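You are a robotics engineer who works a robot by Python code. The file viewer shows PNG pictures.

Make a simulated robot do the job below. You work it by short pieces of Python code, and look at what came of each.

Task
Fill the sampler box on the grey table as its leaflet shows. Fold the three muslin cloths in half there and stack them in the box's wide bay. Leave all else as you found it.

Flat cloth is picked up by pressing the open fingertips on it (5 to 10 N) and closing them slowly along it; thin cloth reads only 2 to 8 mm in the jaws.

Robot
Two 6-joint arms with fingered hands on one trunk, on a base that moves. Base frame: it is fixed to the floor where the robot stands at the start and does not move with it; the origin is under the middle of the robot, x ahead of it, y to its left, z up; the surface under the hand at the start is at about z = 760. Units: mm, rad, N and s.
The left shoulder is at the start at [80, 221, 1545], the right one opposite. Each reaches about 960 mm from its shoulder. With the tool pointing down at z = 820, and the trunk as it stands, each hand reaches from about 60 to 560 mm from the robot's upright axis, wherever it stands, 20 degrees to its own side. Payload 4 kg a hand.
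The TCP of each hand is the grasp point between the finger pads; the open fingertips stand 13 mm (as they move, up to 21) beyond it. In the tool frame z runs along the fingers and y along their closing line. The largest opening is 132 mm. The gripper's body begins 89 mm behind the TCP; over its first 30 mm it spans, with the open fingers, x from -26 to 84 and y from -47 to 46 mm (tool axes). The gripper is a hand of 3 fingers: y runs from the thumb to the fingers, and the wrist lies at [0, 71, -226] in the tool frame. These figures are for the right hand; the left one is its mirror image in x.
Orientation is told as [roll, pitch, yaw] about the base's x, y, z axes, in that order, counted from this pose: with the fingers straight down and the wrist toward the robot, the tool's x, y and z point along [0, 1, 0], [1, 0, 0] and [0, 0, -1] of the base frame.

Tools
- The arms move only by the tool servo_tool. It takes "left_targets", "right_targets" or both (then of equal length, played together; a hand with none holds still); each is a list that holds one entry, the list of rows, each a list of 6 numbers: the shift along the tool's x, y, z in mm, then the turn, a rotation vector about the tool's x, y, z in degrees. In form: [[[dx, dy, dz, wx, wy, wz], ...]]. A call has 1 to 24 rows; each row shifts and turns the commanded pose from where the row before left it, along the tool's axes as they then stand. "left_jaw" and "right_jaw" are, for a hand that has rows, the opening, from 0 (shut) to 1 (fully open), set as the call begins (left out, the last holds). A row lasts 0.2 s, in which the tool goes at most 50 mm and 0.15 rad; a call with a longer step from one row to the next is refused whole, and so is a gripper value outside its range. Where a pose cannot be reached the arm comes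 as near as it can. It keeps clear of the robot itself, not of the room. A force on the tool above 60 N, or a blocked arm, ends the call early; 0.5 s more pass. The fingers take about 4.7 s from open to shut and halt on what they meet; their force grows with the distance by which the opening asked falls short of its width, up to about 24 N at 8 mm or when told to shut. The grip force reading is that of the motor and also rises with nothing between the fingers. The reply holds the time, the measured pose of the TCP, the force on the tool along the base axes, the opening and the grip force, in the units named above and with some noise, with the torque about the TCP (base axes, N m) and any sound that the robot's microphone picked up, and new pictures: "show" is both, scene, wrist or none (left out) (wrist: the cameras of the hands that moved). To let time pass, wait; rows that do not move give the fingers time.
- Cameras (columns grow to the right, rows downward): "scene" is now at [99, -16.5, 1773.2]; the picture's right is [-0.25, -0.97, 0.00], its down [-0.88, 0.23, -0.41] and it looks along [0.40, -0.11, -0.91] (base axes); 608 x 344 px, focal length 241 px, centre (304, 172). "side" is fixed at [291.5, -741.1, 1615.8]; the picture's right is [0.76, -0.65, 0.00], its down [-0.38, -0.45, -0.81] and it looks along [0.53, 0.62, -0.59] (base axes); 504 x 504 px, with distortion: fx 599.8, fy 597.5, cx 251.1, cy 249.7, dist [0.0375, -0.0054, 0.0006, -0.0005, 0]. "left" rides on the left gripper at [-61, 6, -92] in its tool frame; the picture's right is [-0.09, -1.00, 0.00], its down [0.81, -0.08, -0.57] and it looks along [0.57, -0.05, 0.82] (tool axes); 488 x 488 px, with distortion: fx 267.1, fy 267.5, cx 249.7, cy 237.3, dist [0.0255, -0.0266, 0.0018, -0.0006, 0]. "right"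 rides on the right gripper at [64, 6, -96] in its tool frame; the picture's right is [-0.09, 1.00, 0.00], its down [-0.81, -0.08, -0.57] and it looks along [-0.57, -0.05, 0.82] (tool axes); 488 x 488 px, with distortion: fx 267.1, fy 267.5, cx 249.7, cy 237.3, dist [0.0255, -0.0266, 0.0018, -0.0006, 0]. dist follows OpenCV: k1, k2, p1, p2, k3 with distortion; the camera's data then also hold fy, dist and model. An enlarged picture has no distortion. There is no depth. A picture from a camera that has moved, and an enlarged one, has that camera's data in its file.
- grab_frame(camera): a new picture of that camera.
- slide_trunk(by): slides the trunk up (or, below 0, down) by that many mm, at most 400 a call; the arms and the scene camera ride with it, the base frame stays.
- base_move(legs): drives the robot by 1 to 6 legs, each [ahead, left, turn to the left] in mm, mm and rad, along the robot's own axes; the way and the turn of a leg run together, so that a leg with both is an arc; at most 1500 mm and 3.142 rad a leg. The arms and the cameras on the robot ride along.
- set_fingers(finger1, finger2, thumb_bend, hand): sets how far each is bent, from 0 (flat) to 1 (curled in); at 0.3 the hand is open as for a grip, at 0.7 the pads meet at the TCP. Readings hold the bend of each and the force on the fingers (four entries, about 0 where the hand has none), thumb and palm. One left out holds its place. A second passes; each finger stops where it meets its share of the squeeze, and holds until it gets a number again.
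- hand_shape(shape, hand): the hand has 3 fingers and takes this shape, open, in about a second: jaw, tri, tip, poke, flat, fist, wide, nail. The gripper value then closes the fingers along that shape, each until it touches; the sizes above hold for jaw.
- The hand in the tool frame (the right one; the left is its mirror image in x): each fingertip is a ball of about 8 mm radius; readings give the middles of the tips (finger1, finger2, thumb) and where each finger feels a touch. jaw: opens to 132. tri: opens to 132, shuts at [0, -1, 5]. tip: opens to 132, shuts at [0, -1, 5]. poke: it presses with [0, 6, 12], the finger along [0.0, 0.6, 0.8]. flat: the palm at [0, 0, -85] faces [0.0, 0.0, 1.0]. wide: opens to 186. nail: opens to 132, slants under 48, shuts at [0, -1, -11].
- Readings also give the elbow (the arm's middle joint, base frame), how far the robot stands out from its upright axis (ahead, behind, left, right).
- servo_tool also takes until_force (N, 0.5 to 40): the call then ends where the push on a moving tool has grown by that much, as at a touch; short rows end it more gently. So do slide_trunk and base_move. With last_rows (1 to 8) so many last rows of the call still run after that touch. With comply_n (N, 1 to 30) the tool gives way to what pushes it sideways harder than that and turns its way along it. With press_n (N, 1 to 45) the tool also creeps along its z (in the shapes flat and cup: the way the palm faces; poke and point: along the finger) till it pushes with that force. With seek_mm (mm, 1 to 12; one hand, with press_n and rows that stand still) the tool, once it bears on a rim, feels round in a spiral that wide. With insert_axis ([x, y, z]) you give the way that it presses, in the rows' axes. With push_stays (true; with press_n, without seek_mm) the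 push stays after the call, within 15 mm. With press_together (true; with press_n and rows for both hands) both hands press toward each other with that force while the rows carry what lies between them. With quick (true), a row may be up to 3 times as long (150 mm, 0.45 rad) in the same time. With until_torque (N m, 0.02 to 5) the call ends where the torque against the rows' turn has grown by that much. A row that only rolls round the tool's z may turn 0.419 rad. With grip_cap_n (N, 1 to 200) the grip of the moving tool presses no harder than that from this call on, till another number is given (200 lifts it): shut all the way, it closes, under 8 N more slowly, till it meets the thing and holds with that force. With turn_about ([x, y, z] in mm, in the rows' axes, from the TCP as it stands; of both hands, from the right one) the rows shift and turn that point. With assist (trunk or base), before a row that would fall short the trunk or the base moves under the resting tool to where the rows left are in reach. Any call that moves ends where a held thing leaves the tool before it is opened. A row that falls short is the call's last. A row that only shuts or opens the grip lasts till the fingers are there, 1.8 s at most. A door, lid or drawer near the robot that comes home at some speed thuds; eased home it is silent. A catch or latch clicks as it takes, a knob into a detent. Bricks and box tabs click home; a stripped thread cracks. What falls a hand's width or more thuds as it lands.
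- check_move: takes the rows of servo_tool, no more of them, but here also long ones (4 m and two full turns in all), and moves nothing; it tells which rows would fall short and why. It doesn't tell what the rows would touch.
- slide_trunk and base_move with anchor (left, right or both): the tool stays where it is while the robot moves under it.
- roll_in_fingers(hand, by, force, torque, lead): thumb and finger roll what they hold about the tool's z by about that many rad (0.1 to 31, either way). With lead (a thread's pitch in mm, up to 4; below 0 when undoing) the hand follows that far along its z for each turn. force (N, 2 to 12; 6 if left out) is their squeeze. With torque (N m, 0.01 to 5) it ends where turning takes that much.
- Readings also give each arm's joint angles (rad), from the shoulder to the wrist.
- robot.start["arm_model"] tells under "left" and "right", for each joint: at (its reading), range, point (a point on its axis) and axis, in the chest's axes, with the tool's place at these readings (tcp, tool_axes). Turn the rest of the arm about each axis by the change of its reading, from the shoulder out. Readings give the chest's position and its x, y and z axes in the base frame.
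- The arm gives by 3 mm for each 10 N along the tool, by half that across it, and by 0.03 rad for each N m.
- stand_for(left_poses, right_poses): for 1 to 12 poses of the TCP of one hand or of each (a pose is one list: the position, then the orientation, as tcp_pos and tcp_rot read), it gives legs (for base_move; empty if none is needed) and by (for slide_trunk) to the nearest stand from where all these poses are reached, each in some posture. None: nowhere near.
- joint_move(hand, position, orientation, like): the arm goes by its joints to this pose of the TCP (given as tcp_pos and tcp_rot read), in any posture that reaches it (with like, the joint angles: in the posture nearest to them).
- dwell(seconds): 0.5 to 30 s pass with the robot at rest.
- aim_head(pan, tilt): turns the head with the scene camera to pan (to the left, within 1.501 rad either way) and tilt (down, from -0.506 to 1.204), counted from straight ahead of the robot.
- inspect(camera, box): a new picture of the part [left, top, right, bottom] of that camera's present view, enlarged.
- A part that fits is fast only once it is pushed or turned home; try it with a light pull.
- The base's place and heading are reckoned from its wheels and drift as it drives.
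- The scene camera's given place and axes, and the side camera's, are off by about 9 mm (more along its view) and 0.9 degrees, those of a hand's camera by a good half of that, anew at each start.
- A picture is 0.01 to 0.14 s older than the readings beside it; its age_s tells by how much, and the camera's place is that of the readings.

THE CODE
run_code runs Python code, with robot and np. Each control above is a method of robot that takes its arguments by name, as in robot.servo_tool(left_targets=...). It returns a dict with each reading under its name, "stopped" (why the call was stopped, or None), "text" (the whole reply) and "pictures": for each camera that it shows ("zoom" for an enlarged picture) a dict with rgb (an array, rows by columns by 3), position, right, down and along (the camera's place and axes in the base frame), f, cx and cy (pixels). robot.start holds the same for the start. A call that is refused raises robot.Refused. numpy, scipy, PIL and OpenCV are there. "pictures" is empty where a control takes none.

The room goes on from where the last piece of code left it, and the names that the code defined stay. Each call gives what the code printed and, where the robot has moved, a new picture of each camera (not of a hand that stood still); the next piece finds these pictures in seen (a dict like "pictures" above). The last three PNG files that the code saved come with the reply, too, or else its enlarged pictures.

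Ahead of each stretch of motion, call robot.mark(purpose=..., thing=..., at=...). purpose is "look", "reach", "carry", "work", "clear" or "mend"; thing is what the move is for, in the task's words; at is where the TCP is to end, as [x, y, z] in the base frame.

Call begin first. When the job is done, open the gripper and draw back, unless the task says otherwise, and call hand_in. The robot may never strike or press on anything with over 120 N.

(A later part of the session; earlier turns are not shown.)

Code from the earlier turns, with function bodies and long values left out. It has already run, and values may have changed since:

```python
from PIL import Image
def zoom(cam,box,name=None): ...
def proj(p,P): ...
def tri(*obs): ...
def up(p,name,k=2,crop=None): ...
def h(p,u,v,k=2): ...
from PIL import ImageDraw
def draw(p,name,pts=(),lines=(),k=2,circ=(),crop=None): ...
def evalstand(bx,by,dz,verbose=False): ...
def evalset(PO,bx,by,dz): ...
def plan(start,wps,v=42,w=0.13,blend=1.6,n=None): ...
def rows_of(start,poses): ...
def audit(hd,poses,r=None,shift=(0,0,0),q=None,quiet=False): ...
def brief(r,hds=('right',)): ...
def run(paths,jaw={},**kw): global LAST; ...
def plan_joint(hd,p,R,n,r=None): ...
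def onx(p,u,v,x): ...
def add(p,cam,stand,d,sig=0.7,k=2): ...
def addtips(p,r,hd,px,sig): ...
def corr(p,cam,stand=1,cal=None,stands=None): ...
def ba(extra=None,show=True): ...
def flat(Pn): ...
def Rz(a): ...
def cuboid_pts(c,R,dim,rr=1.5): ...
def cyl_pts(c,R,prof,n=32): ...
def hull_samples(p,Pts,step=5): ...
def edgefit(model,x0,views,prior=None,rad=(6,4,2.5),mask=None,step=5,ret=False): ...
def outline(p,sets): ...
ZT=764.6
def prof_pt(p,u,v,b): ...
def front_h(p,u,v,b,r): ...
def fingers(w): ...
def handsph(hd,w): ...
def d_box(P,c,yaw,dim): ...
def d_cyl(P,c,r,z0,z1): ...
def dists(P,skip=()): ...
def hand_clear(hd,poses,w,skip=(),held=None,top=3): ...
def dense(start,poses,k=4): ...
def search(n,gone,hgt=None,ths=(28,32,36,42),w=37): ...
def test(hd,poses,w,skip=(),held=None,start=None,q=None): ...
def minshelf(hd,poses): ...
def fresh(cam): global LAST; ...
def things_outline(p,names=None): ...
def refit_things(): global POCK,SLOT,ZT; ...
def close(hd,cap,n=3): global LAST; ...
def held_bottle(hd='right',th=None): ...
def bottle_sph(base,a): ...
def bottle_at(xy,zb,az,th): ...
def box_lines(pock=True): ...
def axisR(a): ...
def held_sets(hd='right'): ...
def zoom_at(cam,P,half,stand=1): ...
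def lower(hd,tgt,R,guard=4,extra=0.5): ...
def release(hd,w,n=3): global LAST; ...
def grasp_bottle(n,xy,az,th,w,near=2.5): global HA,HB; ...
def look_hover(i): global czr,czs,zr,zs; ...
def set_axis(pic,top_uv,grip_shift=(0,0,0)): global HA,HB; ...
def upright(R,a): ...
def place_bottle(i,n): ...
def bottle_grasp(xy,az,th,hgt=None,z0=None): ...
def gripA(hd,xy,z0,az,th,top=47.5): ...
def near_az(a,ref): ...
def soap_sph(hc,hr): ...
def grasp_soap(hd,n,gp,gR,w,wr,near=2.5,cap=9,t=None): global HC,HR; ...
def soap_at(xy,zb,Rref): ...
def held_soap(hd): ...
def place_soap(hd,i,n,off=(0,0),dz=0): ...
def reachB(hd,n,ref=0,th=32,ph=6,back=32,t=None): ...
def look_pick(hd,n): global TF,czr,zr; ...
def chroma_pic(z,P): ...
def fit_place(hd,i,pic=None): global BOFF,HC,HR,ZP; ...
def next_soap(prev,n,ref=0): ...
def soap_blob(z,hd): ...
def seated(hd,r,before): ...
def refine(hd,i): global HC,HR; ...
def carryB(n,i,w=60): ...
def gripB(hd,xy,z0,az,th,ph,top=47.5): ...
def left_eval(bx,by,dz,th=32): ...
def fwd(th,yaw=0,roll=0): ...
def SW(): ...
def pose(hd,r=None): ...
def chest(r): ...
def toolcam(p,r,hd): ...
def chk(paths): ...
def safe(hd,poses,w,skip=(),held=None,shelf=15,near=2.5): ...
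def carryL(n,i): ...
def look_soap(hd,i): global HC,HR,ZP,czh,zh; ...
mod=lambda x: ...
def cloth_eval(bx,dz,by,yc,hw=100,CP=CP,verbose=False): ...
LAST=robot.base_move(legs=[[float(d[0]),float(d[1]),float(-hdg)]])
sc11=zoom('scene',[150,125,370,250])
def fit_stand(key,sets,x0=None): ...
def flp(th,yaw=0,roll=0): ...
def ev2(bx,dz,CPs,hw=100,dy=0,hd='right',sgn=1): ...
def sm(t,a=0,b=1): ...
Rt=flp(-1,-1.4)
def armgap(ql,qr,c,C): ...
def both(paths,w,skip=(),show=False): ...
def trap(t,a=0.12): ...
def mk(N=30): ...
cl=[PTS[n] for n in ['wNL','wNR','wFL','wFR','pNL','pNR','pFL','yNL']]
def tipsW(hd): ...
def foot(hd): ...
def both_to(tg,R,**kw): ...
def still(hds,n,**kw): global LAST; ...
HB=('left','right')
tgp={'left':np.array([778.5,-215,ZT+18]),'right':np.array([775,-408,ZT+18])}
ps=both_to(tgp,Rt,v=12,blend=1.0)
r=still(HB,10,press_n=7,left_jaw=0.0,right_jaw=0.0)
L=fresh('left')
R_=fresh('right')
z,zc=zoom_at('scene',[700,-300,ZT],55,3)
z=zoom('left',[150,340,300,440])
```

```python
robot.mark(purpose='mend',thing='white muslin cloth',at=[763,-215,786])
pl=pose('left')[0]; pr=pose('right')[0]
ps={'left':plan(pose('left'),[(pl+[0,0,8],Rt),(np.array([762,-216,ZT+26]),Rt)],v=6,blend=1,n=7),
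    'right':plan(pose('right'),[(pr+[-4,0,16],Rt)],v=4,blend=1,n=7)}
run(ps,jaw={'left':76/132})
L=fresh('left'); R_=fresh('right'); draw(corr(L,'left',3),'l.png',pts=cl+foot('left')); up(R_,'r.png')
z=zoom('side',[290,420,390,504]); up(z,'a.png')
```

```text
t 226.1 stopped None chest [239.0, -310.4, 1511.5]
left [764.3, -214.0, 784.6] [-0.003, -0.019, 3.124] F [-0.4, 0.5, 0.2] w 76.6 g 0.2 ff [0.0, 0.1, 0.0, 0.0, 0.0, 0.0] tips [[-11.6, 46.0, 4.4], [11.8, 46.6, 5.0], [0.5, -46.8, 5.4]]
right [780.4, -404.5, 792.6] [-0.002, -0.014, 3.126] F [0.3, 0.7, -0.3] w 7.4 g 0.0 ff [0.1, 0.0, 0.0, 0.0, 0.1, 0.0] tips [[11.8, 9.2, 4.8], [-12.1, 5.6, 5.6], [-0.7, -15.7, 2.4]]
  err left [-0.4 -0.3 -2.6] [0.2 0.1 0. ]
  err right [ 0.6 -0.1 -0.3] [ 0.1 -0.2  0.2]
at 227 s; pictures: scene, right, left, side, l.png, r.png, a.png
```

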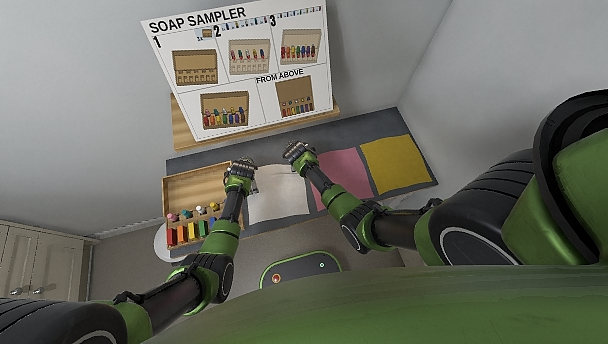

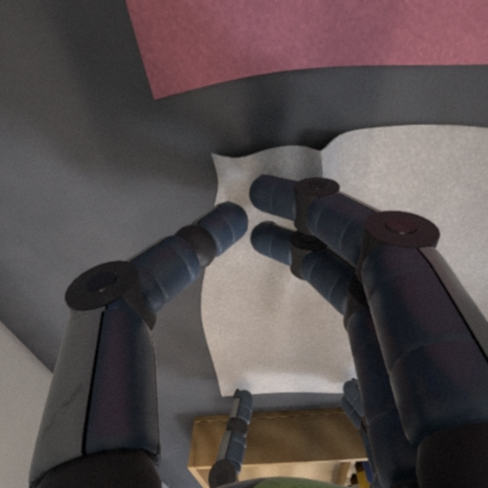

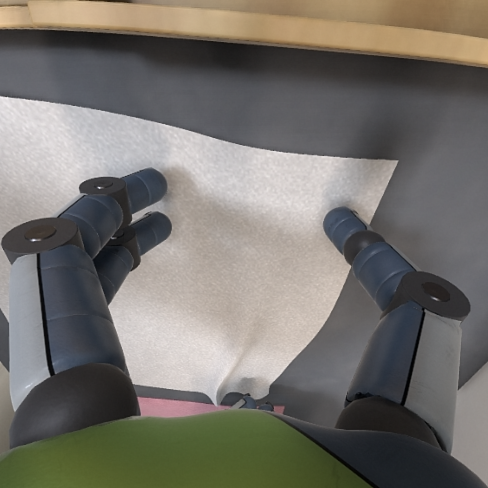

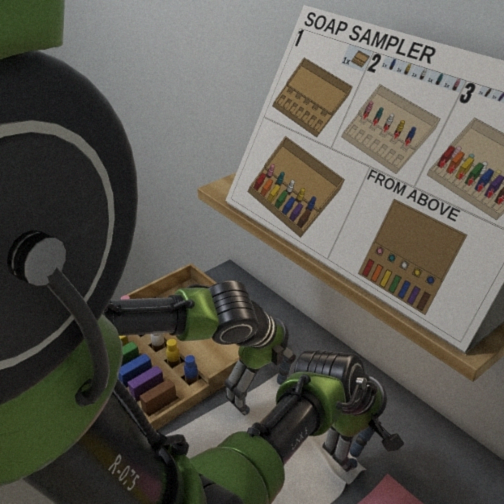

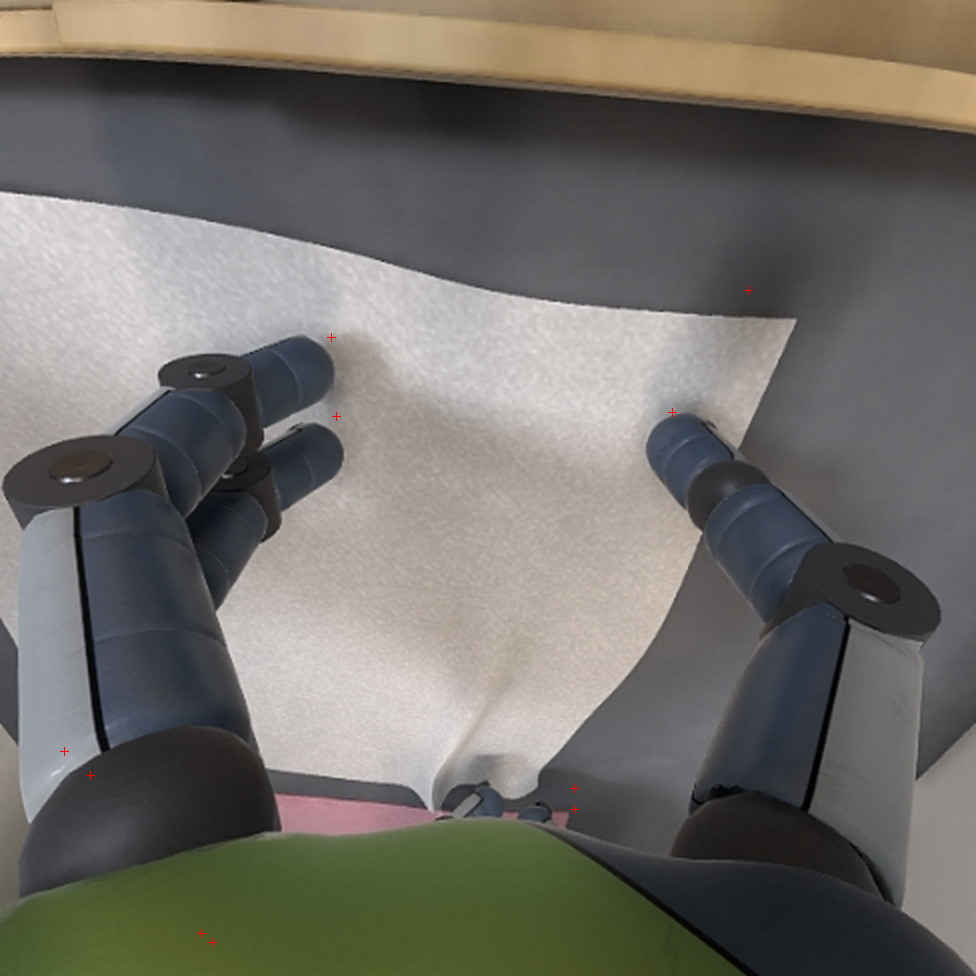

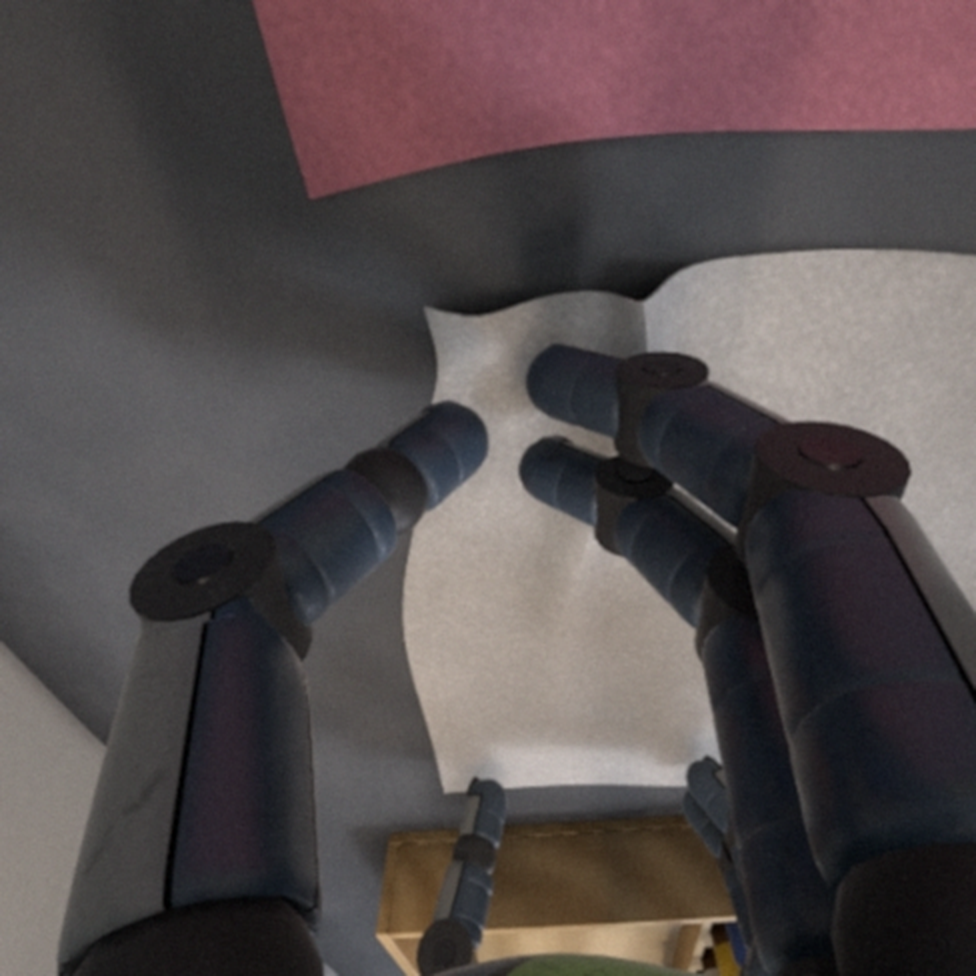

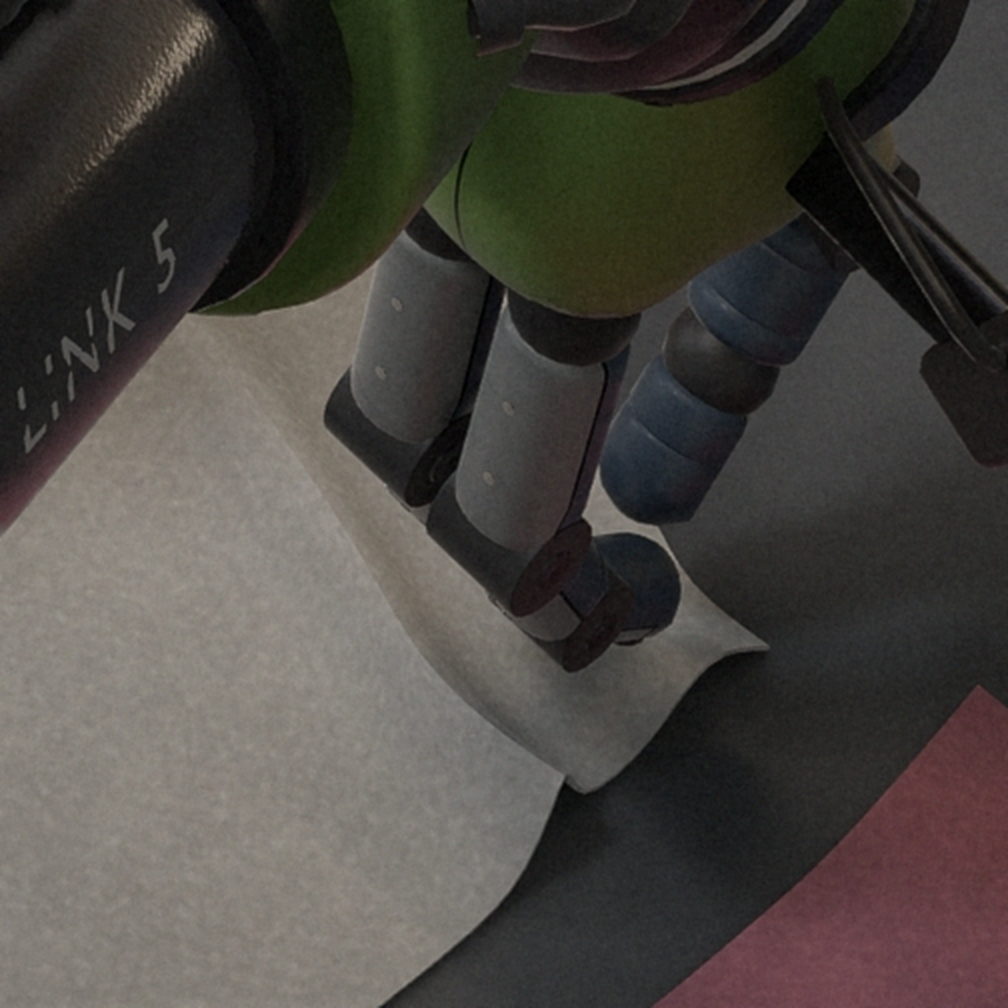

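```python
print([ (k,LAST[k]) for k in LAST if 'torque' in k or 'ft_force' in k])
Rc=corr(R_,'right',3); zs=corr(z,'side',3)
pp={'corner':((424,306),(769,649)),'peak':((478,316),(720,657)),'valley':((580,291),(645,748)),'ridge':((643,300),(580,794)),'foot':((720,258),(490,915))}
E={}
for n,(a,b) in pp.items():
    t=tri(h(Rc,*a),h(zs,*b)); E[n]=t[0]; print(n,t)
print([round(float(np.linalg.norm(E[a]-E[b])),1) for a,b in zip(list(E)[:-1],list(E)[1:])])
import cv2
def topview(pc,x0=520,x1=900,y0=-500,y1=-120,z=ZT,s=2.4):
    xs=np.arange(x1,x0,-1/s); ys=np.arange(y1,y0,-1/s); X,Y=np.meshgrid(xs,ys,indexing='ij')
    P=np.stack([X.ravel(),Y.ravel(),np.full(X.size,z)],1); uv=proj(pc,P).astype(np.float32)
    uv[((P-pc['position'])@pc['along'])<5]=-10
    im=cv2.remap(np.asarray(pc['rgb']).astype(np.uint8),uv[:,0].reshape(X.shape),uv[:,1].reshape(X.shape),cv2.INTER_CUBIC)
    im=Image.fromarray(im); d=ImageDraw.Draw(im)
    for x in range(int(np.ceil(x0/50))*50,int(x1),50):
        d.text((2,(x1-x)*s-5),str(x),fill=(0,255,255))
        for y in range(int(np.ceil(y0/50))*50,int(y1),50):
            u,v=(y1-y)*s,(x1-x)*s; d.line([u-3,v,u+3,v],fill=(0,255,255)); d.line([u,v-3,u,v+3],fill=(0,255,255))
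    for y in range(int(np.ceil(y0/50))*50,int(y1),50): d.text(((y1-y)*s-10,2),str(y),fill=(0,255,255))
    return im
zz,zc=zoom_at('scene',[700,-300,ZT],45,3); topview(zc).save('t.png'); topview(corr(sc11,'scene',3),y0=-760,y1=-120,s=1.8).save('t0.png')
```

```text
[('left_ft_force', [-0.4, 0.5, 0.2]), ('left_wrist_torque', [-0.07, -0.07, -0.03]), ('right_ft_force', [0.3, 0.7, -0.3]), ('right_wrist_torque', [-0.12, 0.05, -0.03])]
corner (array([ 798.5, -429.2,  758.5]), [0.1, 0.1])
peak (array([ 784.7, -429.2,  770.3]), [0.3, 0.3])
valley (array([ 761.7, -433.4,  774. ]), [0.5, 0.5])
ridge (array([ 748.2, -431. ,  774.3]), [1.6, 1.6])
foot (array([ 728.3, -433.4,  763.3]), [0.1, 0.1])
[18.2, 23.7, 13.7, 22.9]
at 227 s; pictures: t.png, t0.png
```

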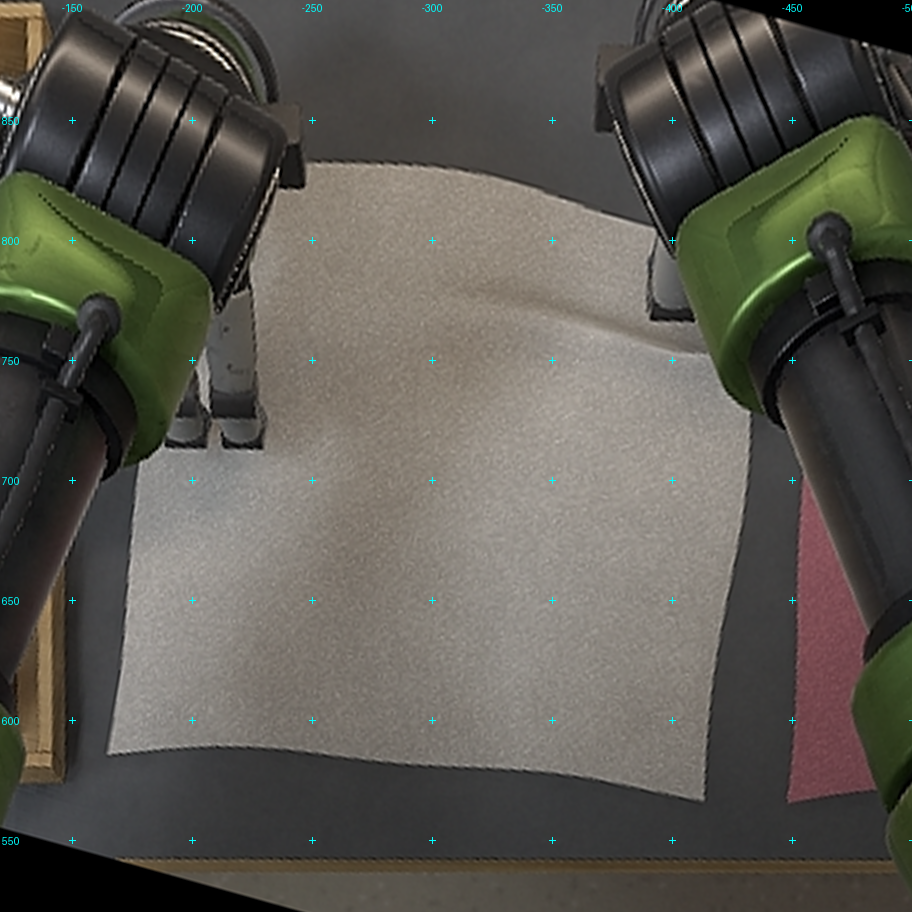

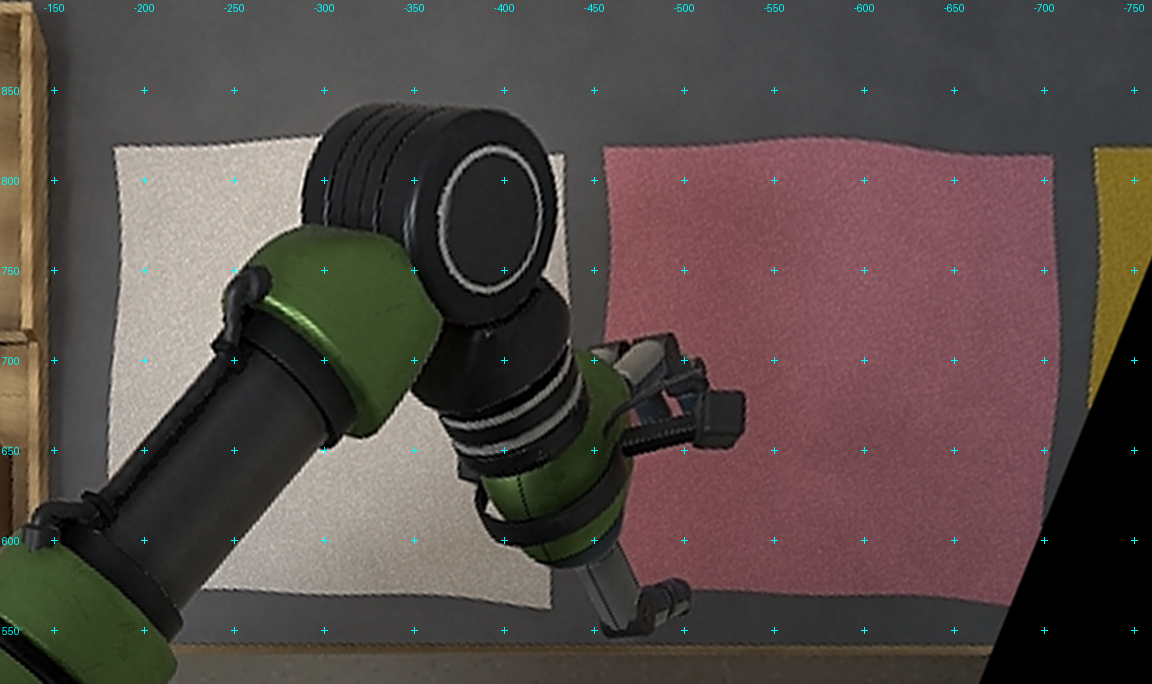

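```python
topview(corr(L,'left',3),x0=600,x1=880,y0=-460,y1=-140,s=3).save('a.png')
z1=zoom('right',[190,330,380,440]); up(z1,'b.png')
z2=zoom('side',[150,350,330,504]); up(z2,'c.png')
```

```text
at 227 s; pictures: a.png, b.png, c.png
```

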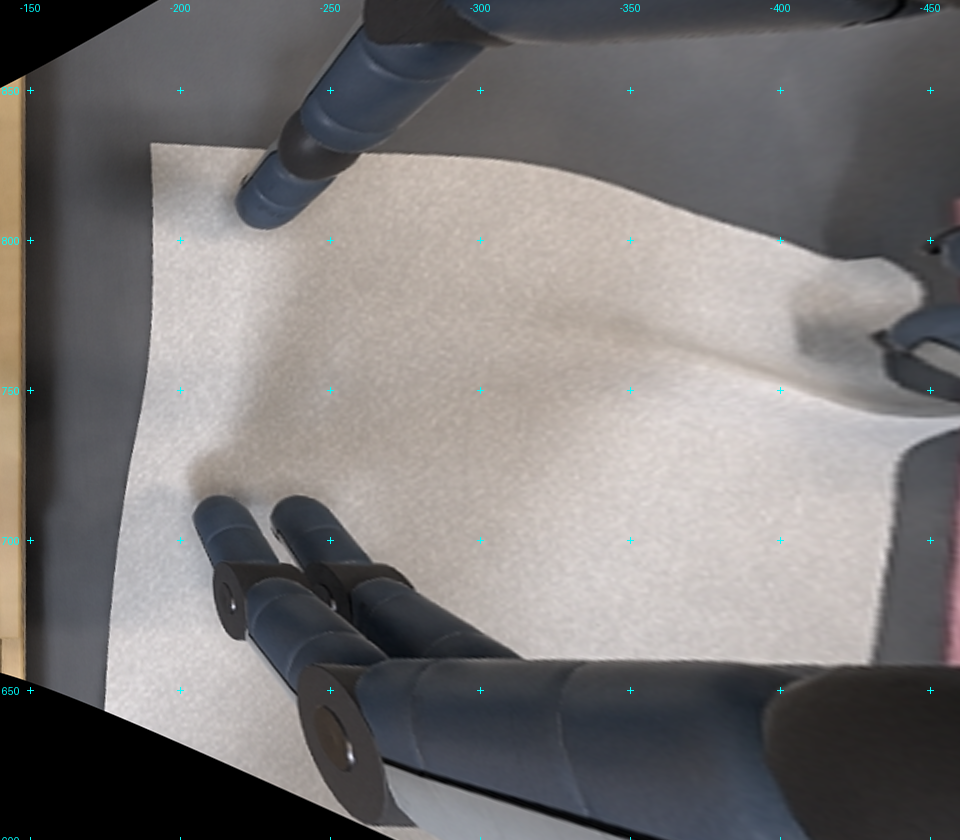

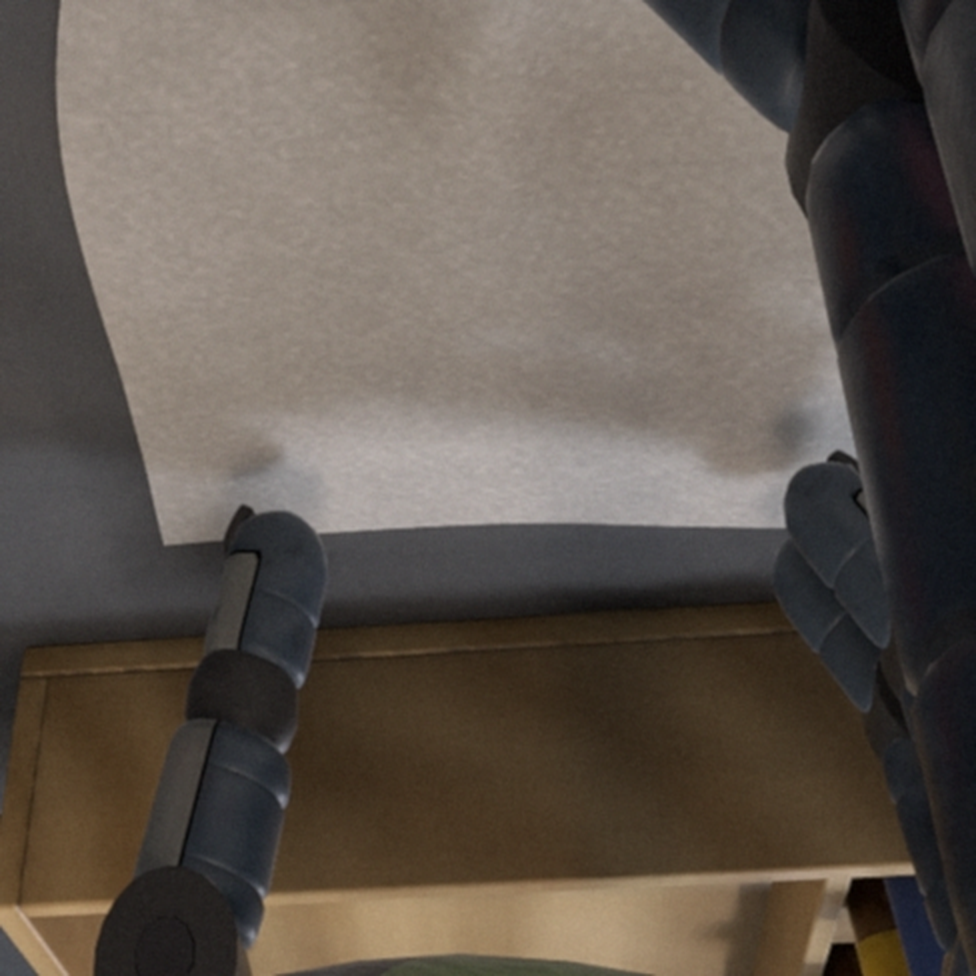

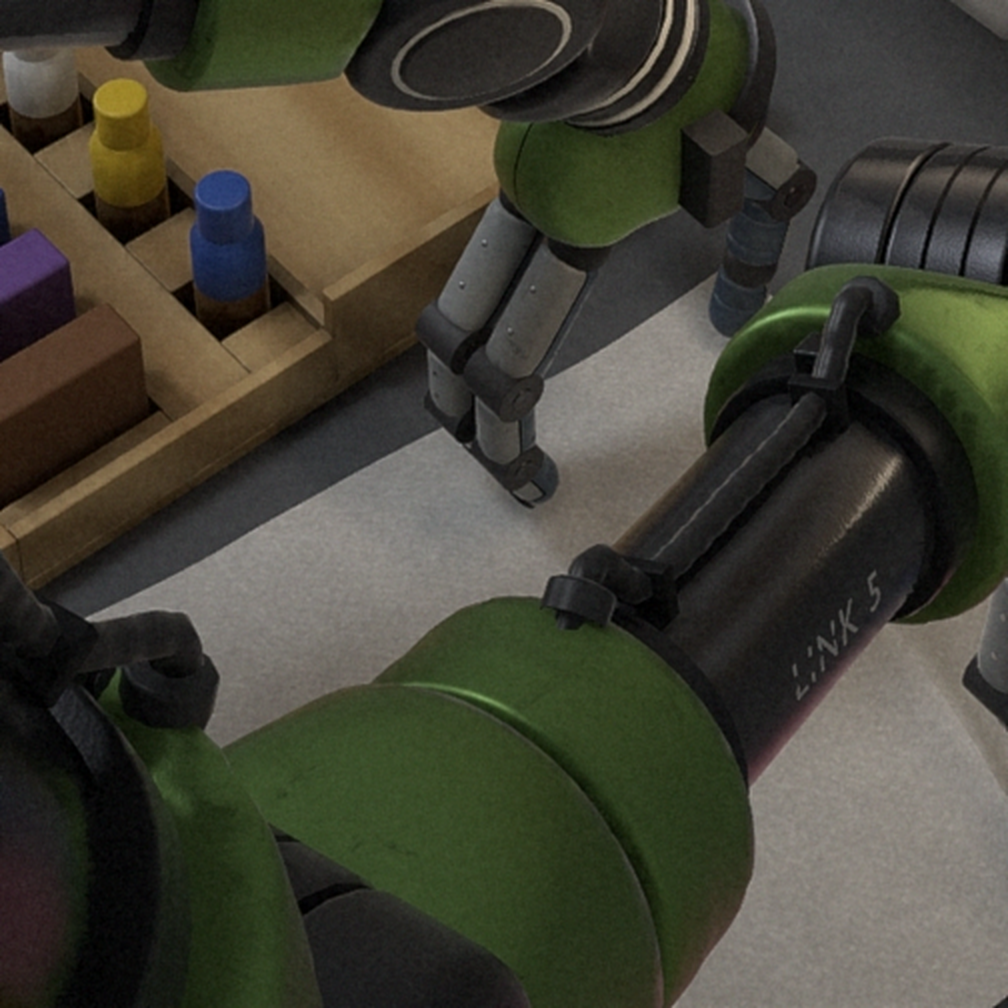

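```python
robot.mark(purpose='reach',thing='white muslin cloth',at=[701,-303,775])
Rm=flp(0.3,-4.2)
tgm={'left':np.array([708,-213,ZT+19]),'right':np.array([694.5,-393,ZT+19])}
pl=pose('left')[0]; pr=pose('right')[0]
ps={'left':plan(pose('left'),[((pl+tgm['left'])/2+[0,0,8],Rm),(tgm['left']+[0,0,5],Rm),(tgm['left'],Rm,3)],v=8,blend=1.5,n=12),
    'right':plan(pose('right'),[(pr+[-25,3,6],Rm),(tgm['right']+[3,0,13],Rm),(tgm['right'],Rm,5)],v=10,blend=1.5,n=12)}
if both(ps,76,skip=('table',)):
    run(ps,jaw={'left':76/132,'right':76/132})
    T0={hd:(np.array(LAST[hd+'_ft_force']),np.array(LAST[hd+'_wrist_torque'])) for hd in HB}
def load(hds=HB):
    for hd in hds:
        F=np.array(LAST[hd+'_ft_force'])-T0[hd][0]; M=np.array(LAST[hd+'_wrist_torque'])-T0[hd][1]
        print(' ',hd,'F',F,'centre of push x,y',np.round([(-13*F[0]-1000*M[1])/max(F[2],.5),(1000*M[0]-13*F[1])/max(F[2],.5)],1),LAST.get(hd+'_touch'))
r=still(HB,7,press_n=8); load()
```

```text
rows 12 ikerr 0.0 margin 0.28 dq 0.05 armgap 65 {'shelf': 47, 'leaf': 76, 'wall': 158, 'wallR': 402}
   left step 6.7 0.8 [('box low', 40.0), ('box R', 44.2), ('blue bottle', 45.9)]
   right step 10.2 1.2 [('wall', 135.6), ('box R', 215.7), ('box low', 219.4)]
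   check_move True
t 229.4 stopped None chest [238.1, -310.2, 1511.5]
left [710.7, -210.7, 780.6] [0.002, 0.003, 3.079] F [0.0, 0.6, 0.1] w 76.6 g 0.1 ff [0.1, 0.0, 0.0, 0.0, 0.0, 0.0] tips [[-11.6, 46.0, 4.4], [11.8, 46.6, 5.0], [0.5, -46.8, 5.4]]
right [698.4, -391.0, 780.9] [0.002, 0.002, 3.073] F [0.2, 0.0, 0.2] w 76.8 g 0.0 ff [0.1, 0.0, 0.0, 0.1, 0.1, 0.0] tips [[12.4, 46.0, 5.2], [-11.6, 45.7, 5.8], [-1.1, -47.5, 4.3]]
  err left [-0.   0.3  0.4] [-0.1  0.1  0.3]
  err right [0.1 0.1 0.7] [-0.1  0.2 -0.1]
t 231.0 stopped None chest [236.5, -310.3, 1511.5]
left [711.9, -210.8, 774.6] [0.002, -0.002, 3.077] F [-0.4, 0.3, 8.1] w 76.8 g 0.0 ff [0.0, 0.1, 0.1, 0.1, 0.0, 0.1] tips [[-12.5, 46.1, 4.9], [11.8, 46.6, 5.0], [0.5, -46.8, 5.4]]
right [698.3, -390.7, 774.2] [0.002, -0.005, 3.077] F [0.1, -0.7, 7.8] w 76.4 g 0.0 ff [0.0, 0.0, 0.0, 0.0, 0.0, 0.0] tips [[12.4, 46.0, 5.2], [-11.8, 45.7, 4.4], [-1.1, -47.5, 4.3]]
  left F [-0.4 -0.3  8. ] centre of push x,y [-28.1  16.7] None
  right F [-0.1 -0.7  7.6] centre of push x,y [-49.8   7.8] None
at 231 s; pictures: scene, right, left, side
```

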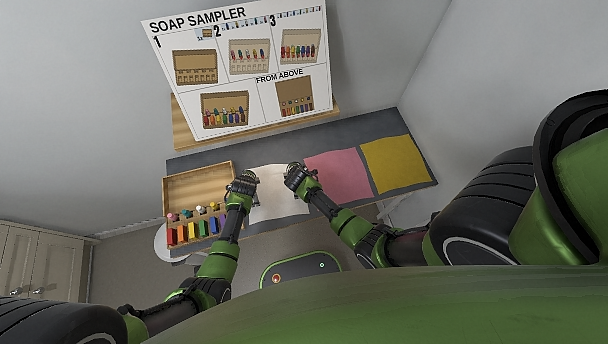

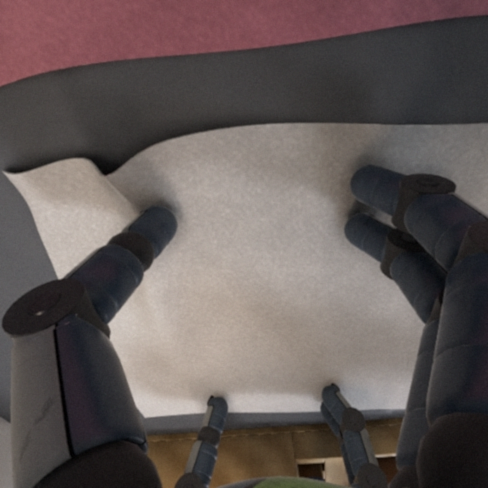

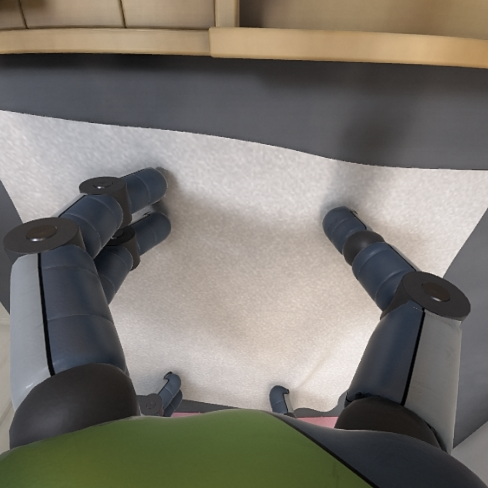

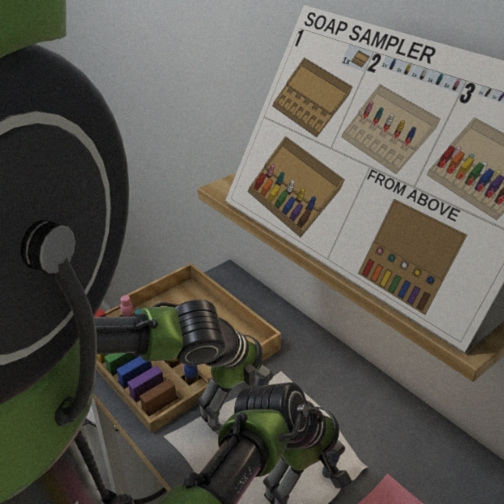

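```python
robot.mark(purpose='work',thing='white muslin cloth',at=[701,-303,775])
Z6=[0.]*6
LAST=robot.servo_tool(left_targets=[[[0,0,0,-0.55,0,0]]+[Z6]*2],right_targets=[[[0,0,0,-0.95,0,0]]+[Z6]*2],press_n=8); brief(LAST,HB); load()
```

```text
t 232.2 stopped None chest [236.1, -310.2, 1511.6]
left [711.7, -210.9, 774.6] [0.002, -0.005, 3.077] F [-1.2, 1.6, 9.8] w 75.8 g 0.1 ff [0.0, 0.1, 0.0, 0.1, 0.0, 0.0] tips [[-12.0, 46.2, 4.6], [11.8, 46.6, 5.0], [0.0, -46.1, 4.4]]
right [698.1, -390.5, 774.2] [0.0, -0.012, 3.072] F [0.0, 0.3, 7.0] w 75.8 g 0.0 ff [0.0, 0.1, 0.0, 0.0, 0.1, 0.0] tips [[12.4, 46.0, 5.2], [-11.8, 45.7, 4.4], [-1.1, -47.5, 4.3]]
  left F [-1.2  1.   9.7] centre of push x,y [-18.    3.8] None
  right F [-0.2  0.3  6.8] centre of push x,y [-23.1 -13.8] None
at 232 s; pictures: scene, side
```

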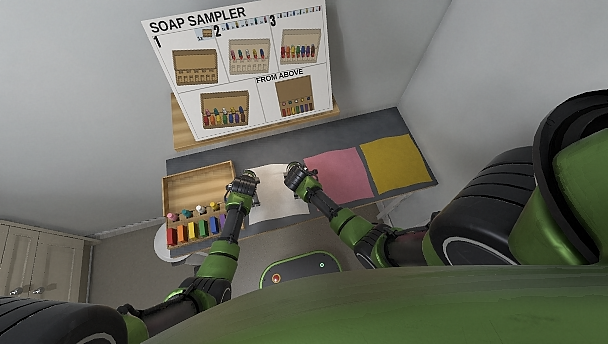

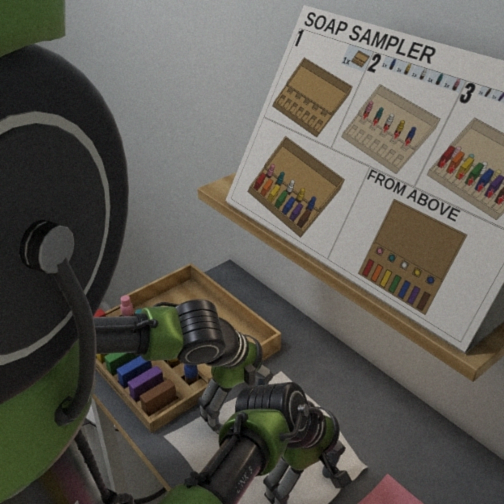

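```python
r=still(HB,2,press_n=8,left_jaw=52/132,right_jaw=52/132); load()
L=fresh('left'); R_=fresh('right'); up(L,'l.png'); up(R_,'r.png')
```

```text
t 233.6 stopped None chest [236.7, -310.5, 1511.6]
left [710.7, -210.7, 772.6] [0.002, -0.003, 3.077] F [-0.8, 0.8, 3.5] w 24.9 g 3.2 ff [0.1, 0.0, 0.0, 0.0, 0.5, 0.0] tips [[-12.3, 17.5, 2.0], [12.6, 15.8, 3.5], [-0.2, -15.8, 1.8]]
right [697.7, -391.1, 772.6] [0.0, -0.014, 3.072] F [-0.4, -0.8, 6.4] w 25.1 g 2.8 ff [0.0, 0.0, 0.1, 0.0, 1.2, 0.1] tips [[11.4, 19.6, 3.5], [-12.2, 15.5, 2.9], [0.0, -15.6, 2.1]]
  > left_touch: [-, -, [0.7, -16.0, 11.9]]
  > right_touch: [-, -, [0.0, -17.2, 12.9]]
  left F [-0.8  0.2  3.4] centre of push x,y [29.5 13.9] [None, None, [0.7, -16.0, 11.9]]
  right F [-0.6 -0.8  6.2] centre of push x,y [-22.9  -4.8] [None, None, [0.0, -17.2, 12.9]]
at 234 s; pictures: scene, right, left, side, l.png, r.png
```

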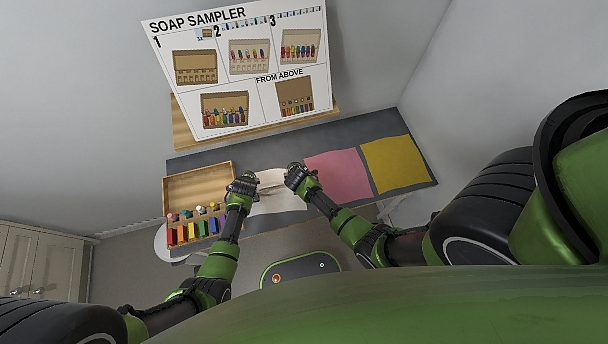

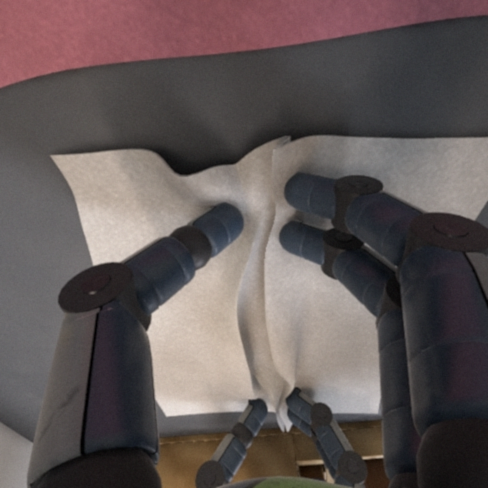

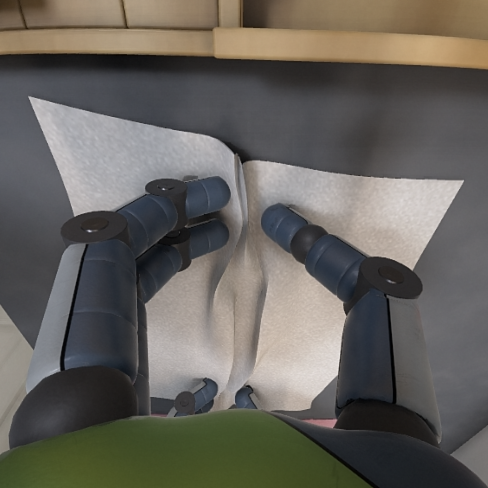

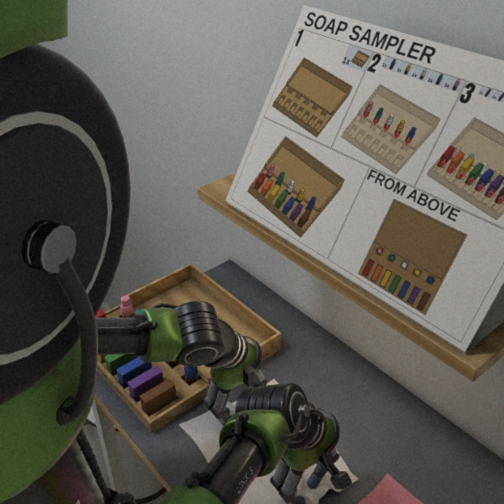

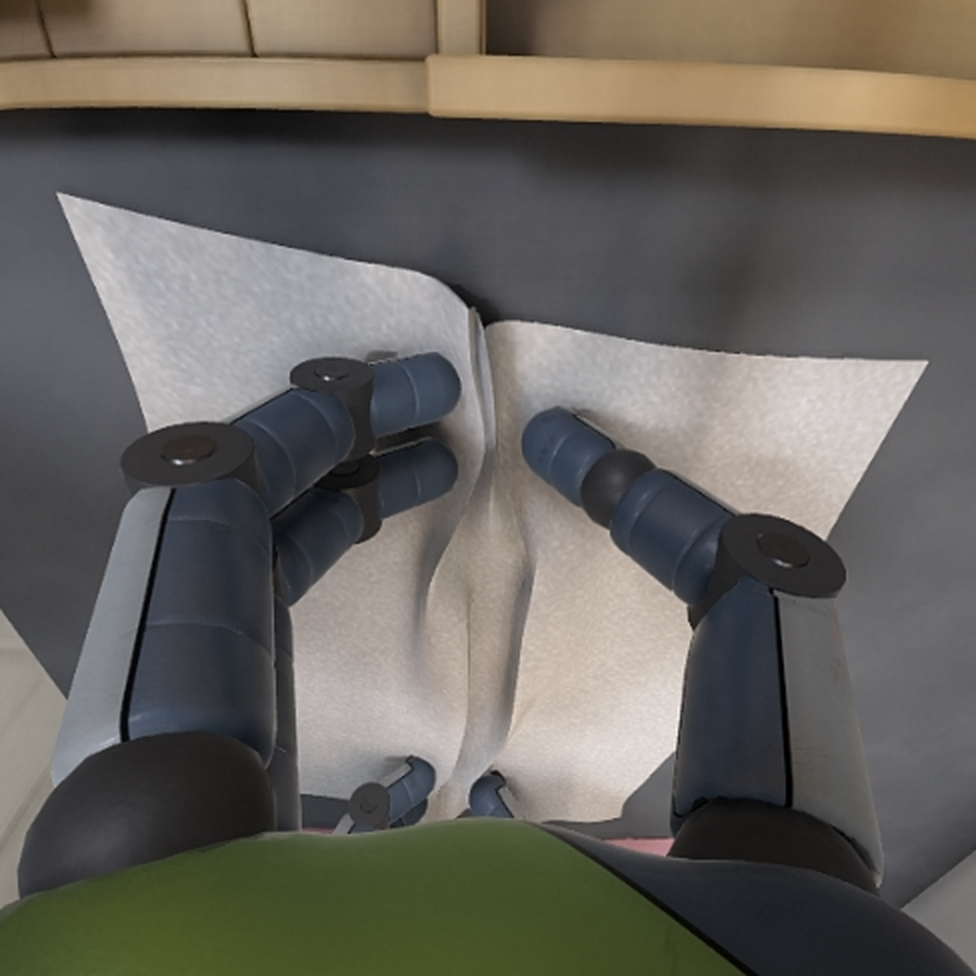

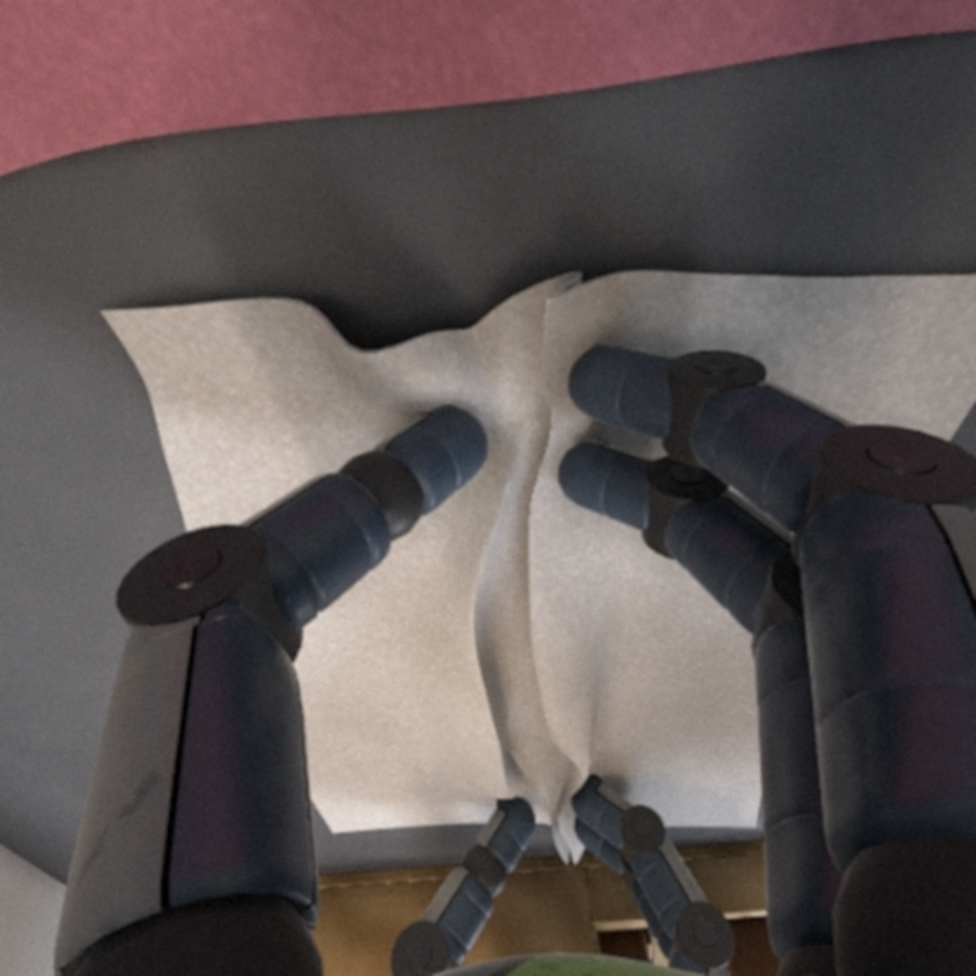

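```python
r=still(HB,4,press_n=6,left_jaw=0.0,right_jaw=0.0,grip_cap_n=7); load()
L=fresh('left'); R_=fresh('right'); up(L,'l.png'); up(R_,'r.png')
```

```text
t 235.2 stopped None chest [235.9, -310.2, 1511.5]
left [709.6, -210.6, 772.9] [0.002, -0.005, 3.079] F [-2.6, 0.2, 2.2] w 14.8 g 7.3 ff [0.0, 0.0, 0.1, 0.0, 0.0, 0.1] tips [[-12.3, 11.4, 3.5], [11.5, 11.5, 2.7], [0.1, -10.4, 0.2]]
right [696.8, -390.9, 773.0] [0.0, -0.017, 3.072] F [-4.0, 0.9, 7.8] w 15.6 g 6.8 ff [0.1, 0.1, 0.1, 0.1, 0.0, 0.0] tips [[12.0, 14.8, 4.5], [-11.8, 11.0, 4.2], [0.4, -9.4, 0.3]]
  left F [-2.6 -0.4  2.1] centre of push x,y [73.2 35.8] None
  right F [-4.2  0.9  7.6] centre of push x,y [-28.3  -8.1] None
at 235 s; pictures: scene, right, left, side, l.png, r.png
```

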